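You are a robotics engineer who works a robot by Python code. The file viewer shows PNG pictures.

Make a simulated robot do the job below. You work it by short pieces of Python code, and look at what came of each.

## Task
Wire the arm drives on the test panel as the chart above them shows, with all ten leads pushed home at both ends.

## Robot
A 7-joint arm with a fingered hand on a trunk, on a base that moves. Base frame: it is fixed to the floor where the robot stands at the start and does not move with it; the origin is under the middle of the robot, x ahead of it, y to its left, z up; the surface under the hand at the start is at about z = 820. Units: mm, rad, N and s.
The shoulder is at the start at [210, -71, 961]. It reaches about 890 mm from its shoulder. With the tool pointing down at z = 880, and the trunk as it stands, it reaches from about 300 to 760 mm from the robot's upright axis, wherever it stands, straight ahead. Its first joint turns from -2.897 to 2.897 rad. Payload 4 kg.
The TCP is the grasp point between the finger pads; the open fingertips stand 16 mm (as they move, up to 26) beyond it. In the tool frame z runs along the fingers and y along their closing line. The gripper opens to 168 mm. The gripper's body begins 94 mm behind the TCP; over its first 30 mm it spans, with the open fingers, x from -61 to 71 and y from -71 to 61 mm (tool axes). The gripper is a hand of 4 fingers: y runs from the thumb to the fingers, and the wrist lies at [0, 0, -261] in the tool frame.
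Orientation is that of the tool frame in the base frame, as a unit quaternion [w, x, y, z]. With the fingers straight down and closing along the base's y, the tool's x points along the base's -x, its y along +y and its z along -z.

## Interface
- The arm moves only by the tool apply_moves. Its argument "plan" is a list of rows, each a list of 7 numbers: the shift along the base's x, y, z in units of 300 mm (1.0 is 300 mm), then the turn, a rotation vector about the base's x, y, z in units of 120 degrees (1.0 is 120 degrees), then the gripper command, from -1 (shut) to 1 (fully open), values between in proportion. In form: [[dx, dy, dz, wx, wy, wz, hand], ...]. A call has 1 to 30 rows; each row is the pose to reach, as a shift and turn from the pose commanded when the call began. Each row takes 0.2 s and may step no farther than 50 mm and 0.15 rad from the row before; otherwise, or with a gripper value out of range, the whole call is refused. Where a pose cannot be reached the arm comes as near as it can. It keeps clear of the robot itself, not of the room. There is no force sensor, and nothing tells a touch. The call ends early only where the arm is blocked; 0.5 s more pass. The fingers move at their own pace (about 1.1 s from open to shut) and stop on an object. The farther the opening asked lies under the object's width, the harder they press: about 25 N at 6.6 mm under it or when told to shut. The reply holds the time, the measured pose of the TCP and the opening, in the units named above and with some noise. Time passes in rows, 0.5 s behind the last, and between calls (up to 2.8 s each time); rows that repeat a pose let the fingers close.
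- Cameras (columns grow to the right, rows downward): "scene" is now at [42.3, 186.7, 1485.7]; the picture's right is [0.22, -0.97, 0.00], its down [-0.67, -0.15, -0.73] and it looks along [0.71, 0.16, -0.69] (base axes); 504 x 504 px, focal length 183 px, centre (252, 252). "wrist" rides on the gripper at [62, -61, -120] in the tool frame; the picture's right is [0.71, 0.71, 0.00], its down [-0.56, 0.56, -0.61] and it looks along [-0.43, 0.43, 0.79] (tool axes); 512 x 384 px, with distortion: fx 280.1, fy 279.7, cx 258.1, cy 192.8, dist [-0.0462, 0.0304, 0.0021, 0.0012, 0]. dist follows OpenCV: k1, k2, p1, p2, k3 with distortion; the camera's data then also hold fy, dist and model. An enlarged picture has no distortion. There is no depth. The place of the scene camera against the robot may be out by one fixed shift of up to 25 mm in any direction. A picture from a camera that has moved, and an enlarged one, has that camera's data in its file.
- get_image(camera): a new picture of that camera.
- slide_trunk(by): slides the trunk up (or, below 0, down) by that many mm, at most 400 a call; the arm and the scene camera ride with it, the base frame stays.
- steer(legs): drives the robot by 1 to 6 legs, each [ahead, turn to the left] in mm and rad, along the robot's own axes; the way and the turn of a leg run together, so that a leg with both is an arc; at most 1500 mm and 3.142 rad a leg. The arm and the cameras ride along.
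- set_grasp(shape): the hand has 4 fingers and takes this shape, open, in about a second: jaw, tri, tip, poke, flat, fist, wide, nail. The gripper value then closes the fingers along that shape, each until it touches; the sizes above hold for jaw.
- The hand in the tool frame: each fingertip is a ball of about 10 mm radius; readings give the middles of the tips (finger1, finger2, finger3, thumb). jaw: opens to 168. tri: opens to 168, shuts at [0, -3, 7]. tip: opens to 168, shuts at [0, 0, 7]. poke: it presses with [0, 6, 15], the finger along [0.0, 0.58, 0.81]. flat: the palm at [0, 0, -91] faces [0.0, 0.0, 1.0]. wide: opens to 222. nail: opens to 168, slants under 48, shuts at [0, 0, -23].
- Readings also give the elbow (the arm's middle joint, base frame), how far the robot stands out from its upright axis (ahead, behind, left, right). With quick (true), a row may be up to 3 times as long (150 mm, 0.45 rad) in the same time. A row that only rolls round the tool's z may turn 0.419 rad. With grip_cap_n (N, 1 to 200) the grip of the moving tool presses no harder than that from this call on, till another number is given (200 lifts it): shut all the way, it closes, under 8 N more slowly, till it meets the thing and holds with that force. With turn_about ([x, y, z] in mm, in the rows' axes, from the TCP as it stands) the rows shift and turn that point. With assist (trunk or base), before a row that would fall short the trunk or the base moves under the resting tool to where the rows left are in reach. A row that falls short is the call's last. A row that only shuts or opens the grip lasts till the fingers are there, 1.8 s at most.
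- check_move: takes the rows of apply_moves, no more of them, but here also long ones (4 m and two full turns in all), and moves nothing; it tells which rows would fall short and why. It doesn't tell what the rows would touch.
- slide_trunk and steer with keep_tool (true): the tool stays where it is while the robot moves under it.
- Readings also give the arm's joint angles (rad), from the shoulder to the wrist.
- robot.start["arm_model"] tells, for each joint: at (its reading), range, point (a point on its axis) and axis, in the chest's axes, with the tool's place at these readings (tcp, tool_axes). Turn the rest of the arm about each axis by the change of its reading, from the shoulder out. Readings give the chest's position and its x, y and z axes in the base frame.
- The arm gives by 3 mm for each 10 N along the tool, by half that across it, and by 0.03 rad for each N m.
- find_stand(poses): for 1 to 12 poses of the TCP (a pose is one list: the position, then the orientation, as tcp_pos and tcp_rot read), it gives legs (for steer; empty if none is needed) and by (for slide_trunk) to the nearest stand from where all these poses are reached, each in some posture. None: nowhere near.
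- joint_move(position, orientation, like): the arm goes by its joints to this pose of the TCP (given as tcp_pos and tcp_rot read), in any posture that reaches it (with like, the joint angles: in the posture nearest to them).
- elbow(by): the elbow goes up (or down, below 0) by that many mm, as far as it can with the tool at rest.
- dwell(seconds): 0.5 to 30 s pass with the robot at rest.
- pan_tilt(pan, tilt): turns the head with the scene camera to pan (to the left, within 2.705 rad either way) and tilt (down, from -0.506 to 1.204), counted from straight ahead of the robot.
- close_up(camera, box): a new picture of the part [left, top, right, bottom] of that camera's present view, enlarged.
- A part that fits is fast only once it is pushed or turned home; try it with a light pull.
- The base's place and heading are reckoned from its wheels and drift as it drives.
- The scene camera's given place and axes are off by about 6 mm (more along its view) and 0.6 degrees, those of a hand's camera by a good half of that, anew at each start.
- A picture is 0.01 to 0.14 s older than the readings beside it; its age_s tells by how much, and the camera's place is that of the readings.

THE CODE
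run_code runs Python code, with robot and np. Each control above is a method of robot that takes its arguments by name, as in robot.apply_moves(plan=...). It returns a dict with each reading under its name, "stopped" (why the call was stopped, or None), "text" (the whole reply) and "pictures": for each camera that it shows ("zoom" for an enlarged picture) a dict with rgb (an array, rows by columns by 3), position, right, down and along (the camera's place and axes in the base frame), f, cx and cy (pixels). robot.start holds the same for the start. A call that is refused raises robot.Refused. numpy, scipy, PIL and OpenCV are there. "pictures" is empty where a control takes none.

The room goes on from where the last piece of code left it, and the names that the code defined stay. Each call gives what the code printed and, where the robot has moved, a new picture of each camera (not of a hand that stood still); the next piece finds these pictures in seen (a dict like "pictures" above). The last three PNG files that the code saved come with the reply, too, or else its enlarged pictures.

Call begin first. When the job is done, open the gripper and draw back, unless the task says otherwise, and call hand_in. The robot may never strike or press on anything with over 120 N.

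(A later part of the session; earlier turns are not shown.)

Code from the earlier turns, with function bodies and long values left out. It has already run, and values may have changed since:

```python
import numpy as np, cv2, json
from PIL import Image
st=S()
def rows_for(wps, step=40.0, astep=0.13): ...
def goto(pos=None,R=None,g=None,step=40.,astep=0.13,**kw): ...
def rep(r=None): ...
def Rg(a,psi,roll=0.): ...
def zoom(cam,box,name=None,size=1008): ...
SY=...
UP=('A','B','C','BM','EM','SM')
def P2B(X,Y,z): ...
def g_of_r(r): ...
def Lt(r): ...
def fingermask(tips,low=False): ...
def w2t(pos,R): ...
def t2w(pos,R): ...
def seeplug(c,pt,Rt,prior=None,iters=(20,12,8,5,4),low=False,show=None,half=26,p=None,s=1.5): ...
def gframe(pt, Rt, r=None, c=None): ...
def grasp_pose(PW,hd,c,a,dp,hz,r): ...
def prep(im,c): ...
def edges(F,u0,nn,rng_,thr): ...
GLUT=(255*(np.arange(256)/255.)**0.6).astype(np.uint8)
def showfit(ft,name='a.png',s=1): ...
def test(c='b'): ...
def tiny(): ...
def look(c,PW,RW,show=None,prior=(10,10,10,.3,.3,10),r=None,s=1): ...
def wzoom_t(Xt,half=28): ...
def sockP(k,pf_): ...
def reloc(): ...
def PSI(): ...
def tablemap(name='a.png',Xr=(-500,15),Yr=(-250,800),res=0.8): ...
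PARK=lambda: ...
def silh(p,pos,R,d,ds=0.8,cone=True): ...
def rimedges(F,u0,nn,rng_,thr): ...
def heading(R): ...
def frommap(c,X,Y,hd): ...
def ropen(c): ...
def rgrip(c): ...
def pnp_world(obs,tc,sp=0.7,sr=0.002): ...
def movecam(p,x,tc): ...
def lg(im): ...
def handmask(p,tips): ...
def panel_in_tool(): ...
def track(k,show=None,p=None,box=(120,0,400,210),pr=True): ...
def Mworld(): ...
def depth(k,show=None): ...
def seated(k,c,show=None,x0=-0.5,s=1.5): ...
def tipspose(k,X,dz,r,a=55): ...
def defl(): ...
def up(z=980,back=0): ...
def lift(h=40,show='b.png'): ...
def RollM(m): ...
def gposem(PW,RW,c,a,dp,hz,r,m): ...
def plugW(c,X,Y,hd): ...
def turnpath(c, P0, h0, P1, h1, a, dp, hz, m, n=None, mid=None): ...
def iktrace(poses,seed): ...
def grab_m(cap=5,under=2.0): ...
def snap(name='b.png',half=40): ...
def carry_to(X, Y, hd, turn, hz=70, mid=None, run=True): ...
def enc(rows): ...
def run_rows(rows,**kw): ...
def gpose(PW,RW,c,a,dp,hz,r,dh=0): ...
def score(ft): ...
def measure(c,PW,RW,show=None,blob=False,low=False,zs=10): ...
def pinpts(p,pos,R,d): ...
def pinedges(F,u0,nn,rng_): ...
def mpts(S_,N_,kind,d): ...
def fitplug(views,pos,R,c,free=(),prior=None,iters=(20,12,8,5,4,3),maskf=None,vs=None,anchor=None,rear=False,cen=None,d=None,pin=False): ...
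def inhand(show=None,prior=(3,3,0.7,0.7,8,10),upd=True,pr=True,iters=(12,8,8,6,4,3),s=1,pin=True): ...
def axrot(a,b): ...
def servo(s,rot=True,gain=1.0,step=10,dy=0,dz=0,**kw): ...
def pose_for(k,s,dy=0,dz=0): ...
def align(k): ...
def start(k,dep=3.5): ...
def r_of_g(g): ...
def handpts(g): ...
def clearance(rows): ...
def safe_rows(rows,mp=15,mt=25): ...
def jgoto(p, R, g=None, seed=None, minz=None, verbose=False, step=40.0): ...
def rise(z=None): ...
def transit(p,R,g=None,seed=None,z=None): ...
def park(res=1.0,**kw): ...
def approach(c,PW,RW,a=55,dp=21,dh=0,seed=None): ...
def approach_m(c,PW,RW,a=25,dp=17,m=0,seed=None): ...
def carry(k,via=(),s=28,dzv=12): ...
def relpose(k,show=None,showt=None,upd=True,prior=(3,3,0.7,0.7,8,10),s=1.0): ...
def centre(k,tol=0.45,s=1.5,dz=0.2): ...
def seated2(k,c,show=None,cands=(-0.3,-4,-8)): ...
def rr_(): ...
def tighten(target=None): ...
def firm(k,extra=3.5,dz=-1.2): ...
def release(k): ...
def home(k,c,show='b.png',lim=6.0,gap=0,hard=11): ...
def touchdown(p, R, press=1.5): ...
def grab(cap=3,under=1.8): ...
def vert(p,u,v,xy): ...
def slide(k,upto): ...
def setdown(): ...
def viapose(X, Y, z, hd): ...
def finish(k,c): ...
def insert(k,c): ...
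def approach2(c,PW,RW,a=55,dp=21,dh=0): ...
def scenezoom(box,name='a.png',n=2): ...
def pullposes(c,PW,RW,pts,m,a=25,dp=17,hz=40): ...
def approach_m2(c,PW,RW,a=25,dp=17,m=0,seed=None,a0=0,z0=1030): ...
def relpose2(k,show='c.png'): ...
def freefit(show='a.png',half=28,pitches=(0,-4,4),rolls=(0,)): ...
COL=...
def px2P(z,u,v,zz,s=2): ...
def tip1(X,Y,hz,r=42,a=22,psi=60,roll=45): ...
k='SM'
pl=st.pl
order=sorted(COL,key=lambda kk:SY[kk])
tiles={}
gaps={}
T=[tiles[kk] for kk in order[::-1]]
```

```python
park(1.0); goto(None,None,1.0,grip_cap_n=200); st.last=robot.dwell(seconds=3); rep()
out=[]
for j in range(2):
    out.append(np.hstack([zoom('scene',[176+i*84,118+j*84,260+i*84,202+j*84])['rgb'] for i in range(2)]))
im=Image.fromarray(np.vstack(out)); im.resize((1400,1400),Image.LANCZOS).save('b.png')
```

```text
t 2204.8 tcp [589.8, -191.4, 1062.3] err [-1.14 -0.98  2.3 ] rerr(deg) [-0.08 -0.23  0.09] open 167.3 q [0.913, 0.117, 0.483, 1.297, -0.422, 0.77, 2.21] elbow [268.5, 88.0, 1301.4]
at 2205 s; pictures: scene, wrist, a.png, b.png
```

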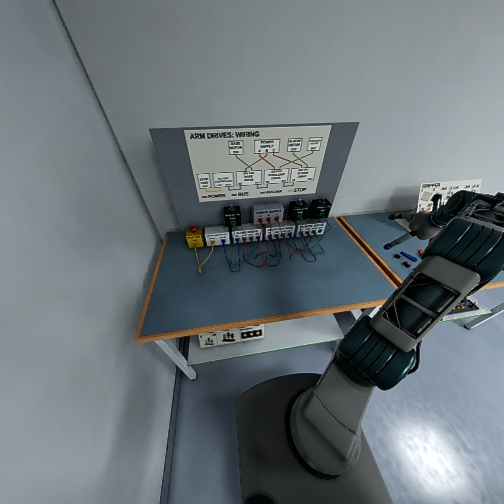

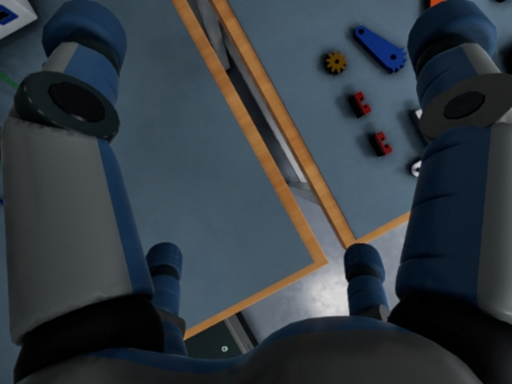

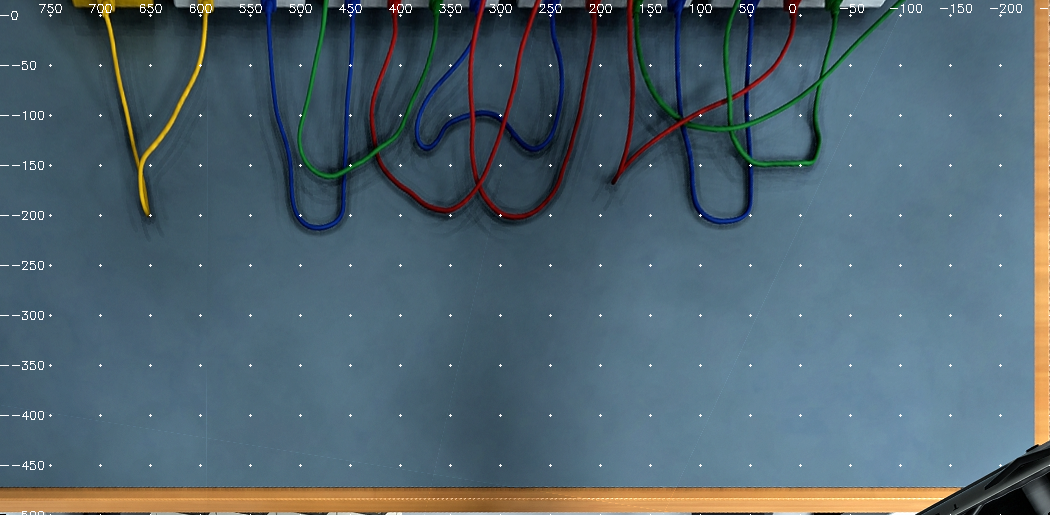

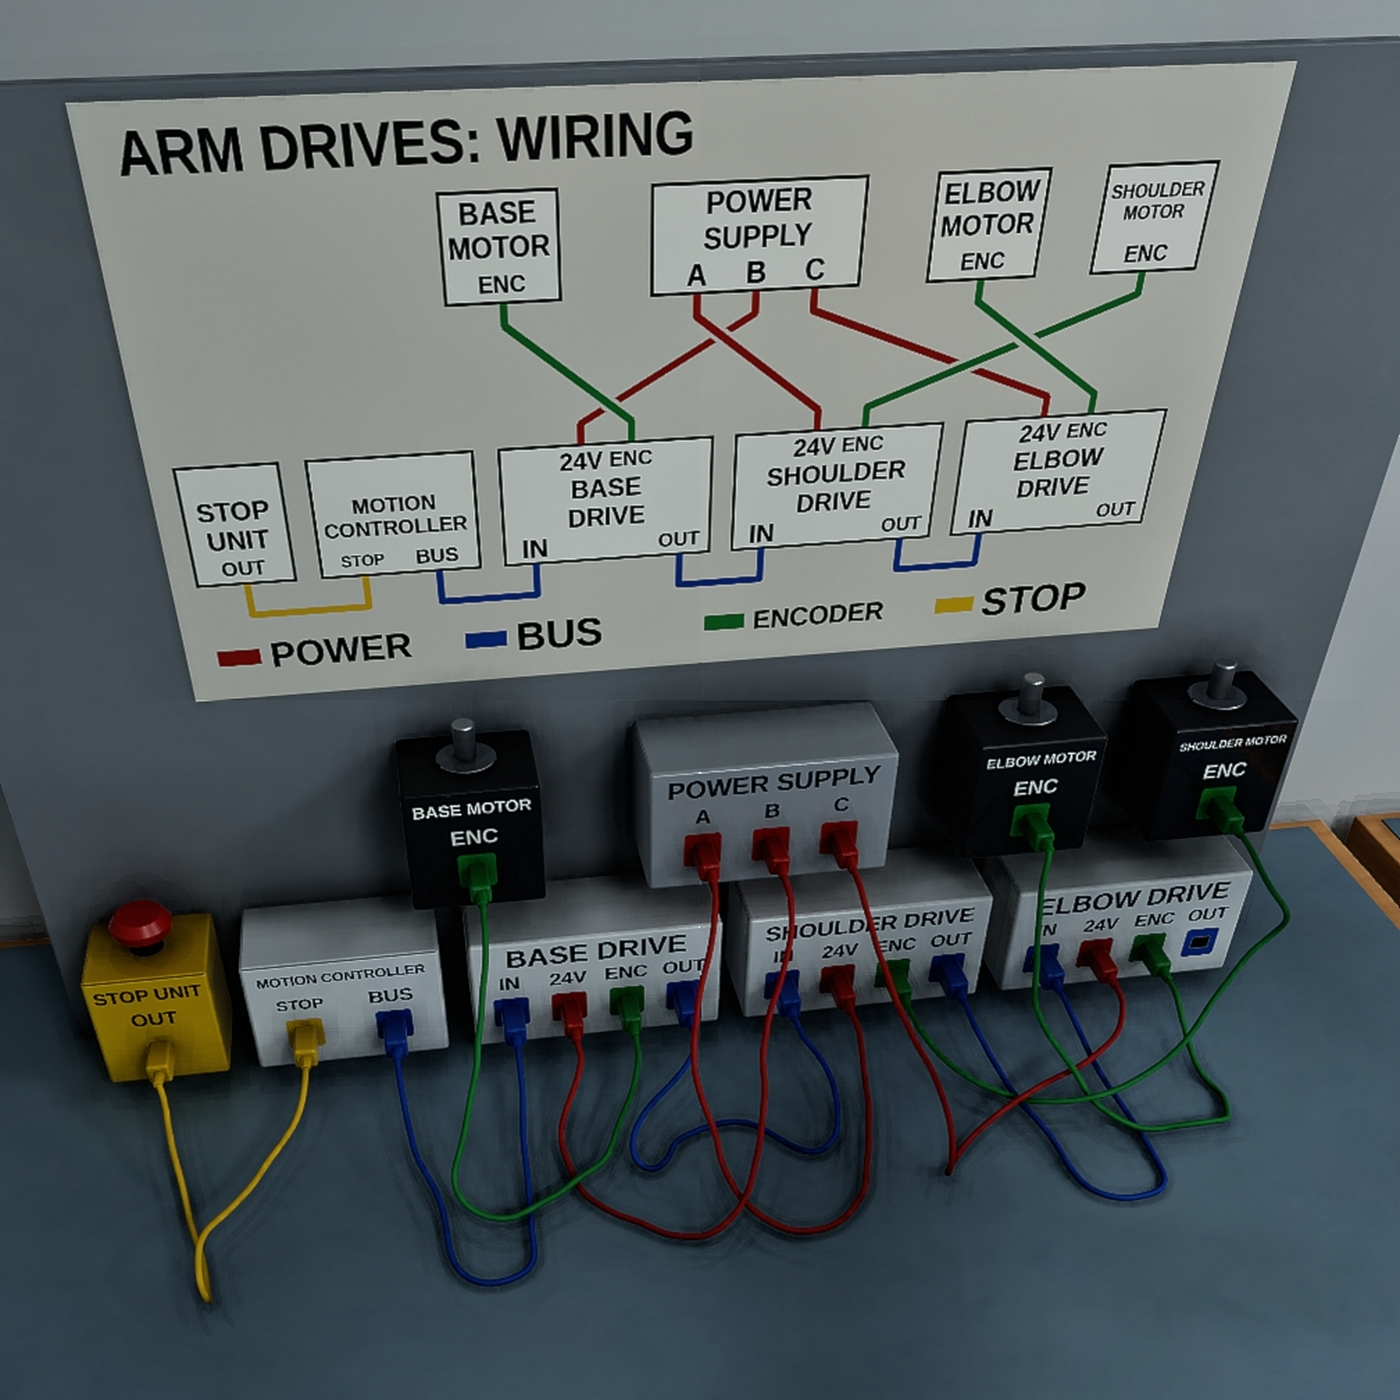

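Request:
hand_in()

```text
Handed in.
```

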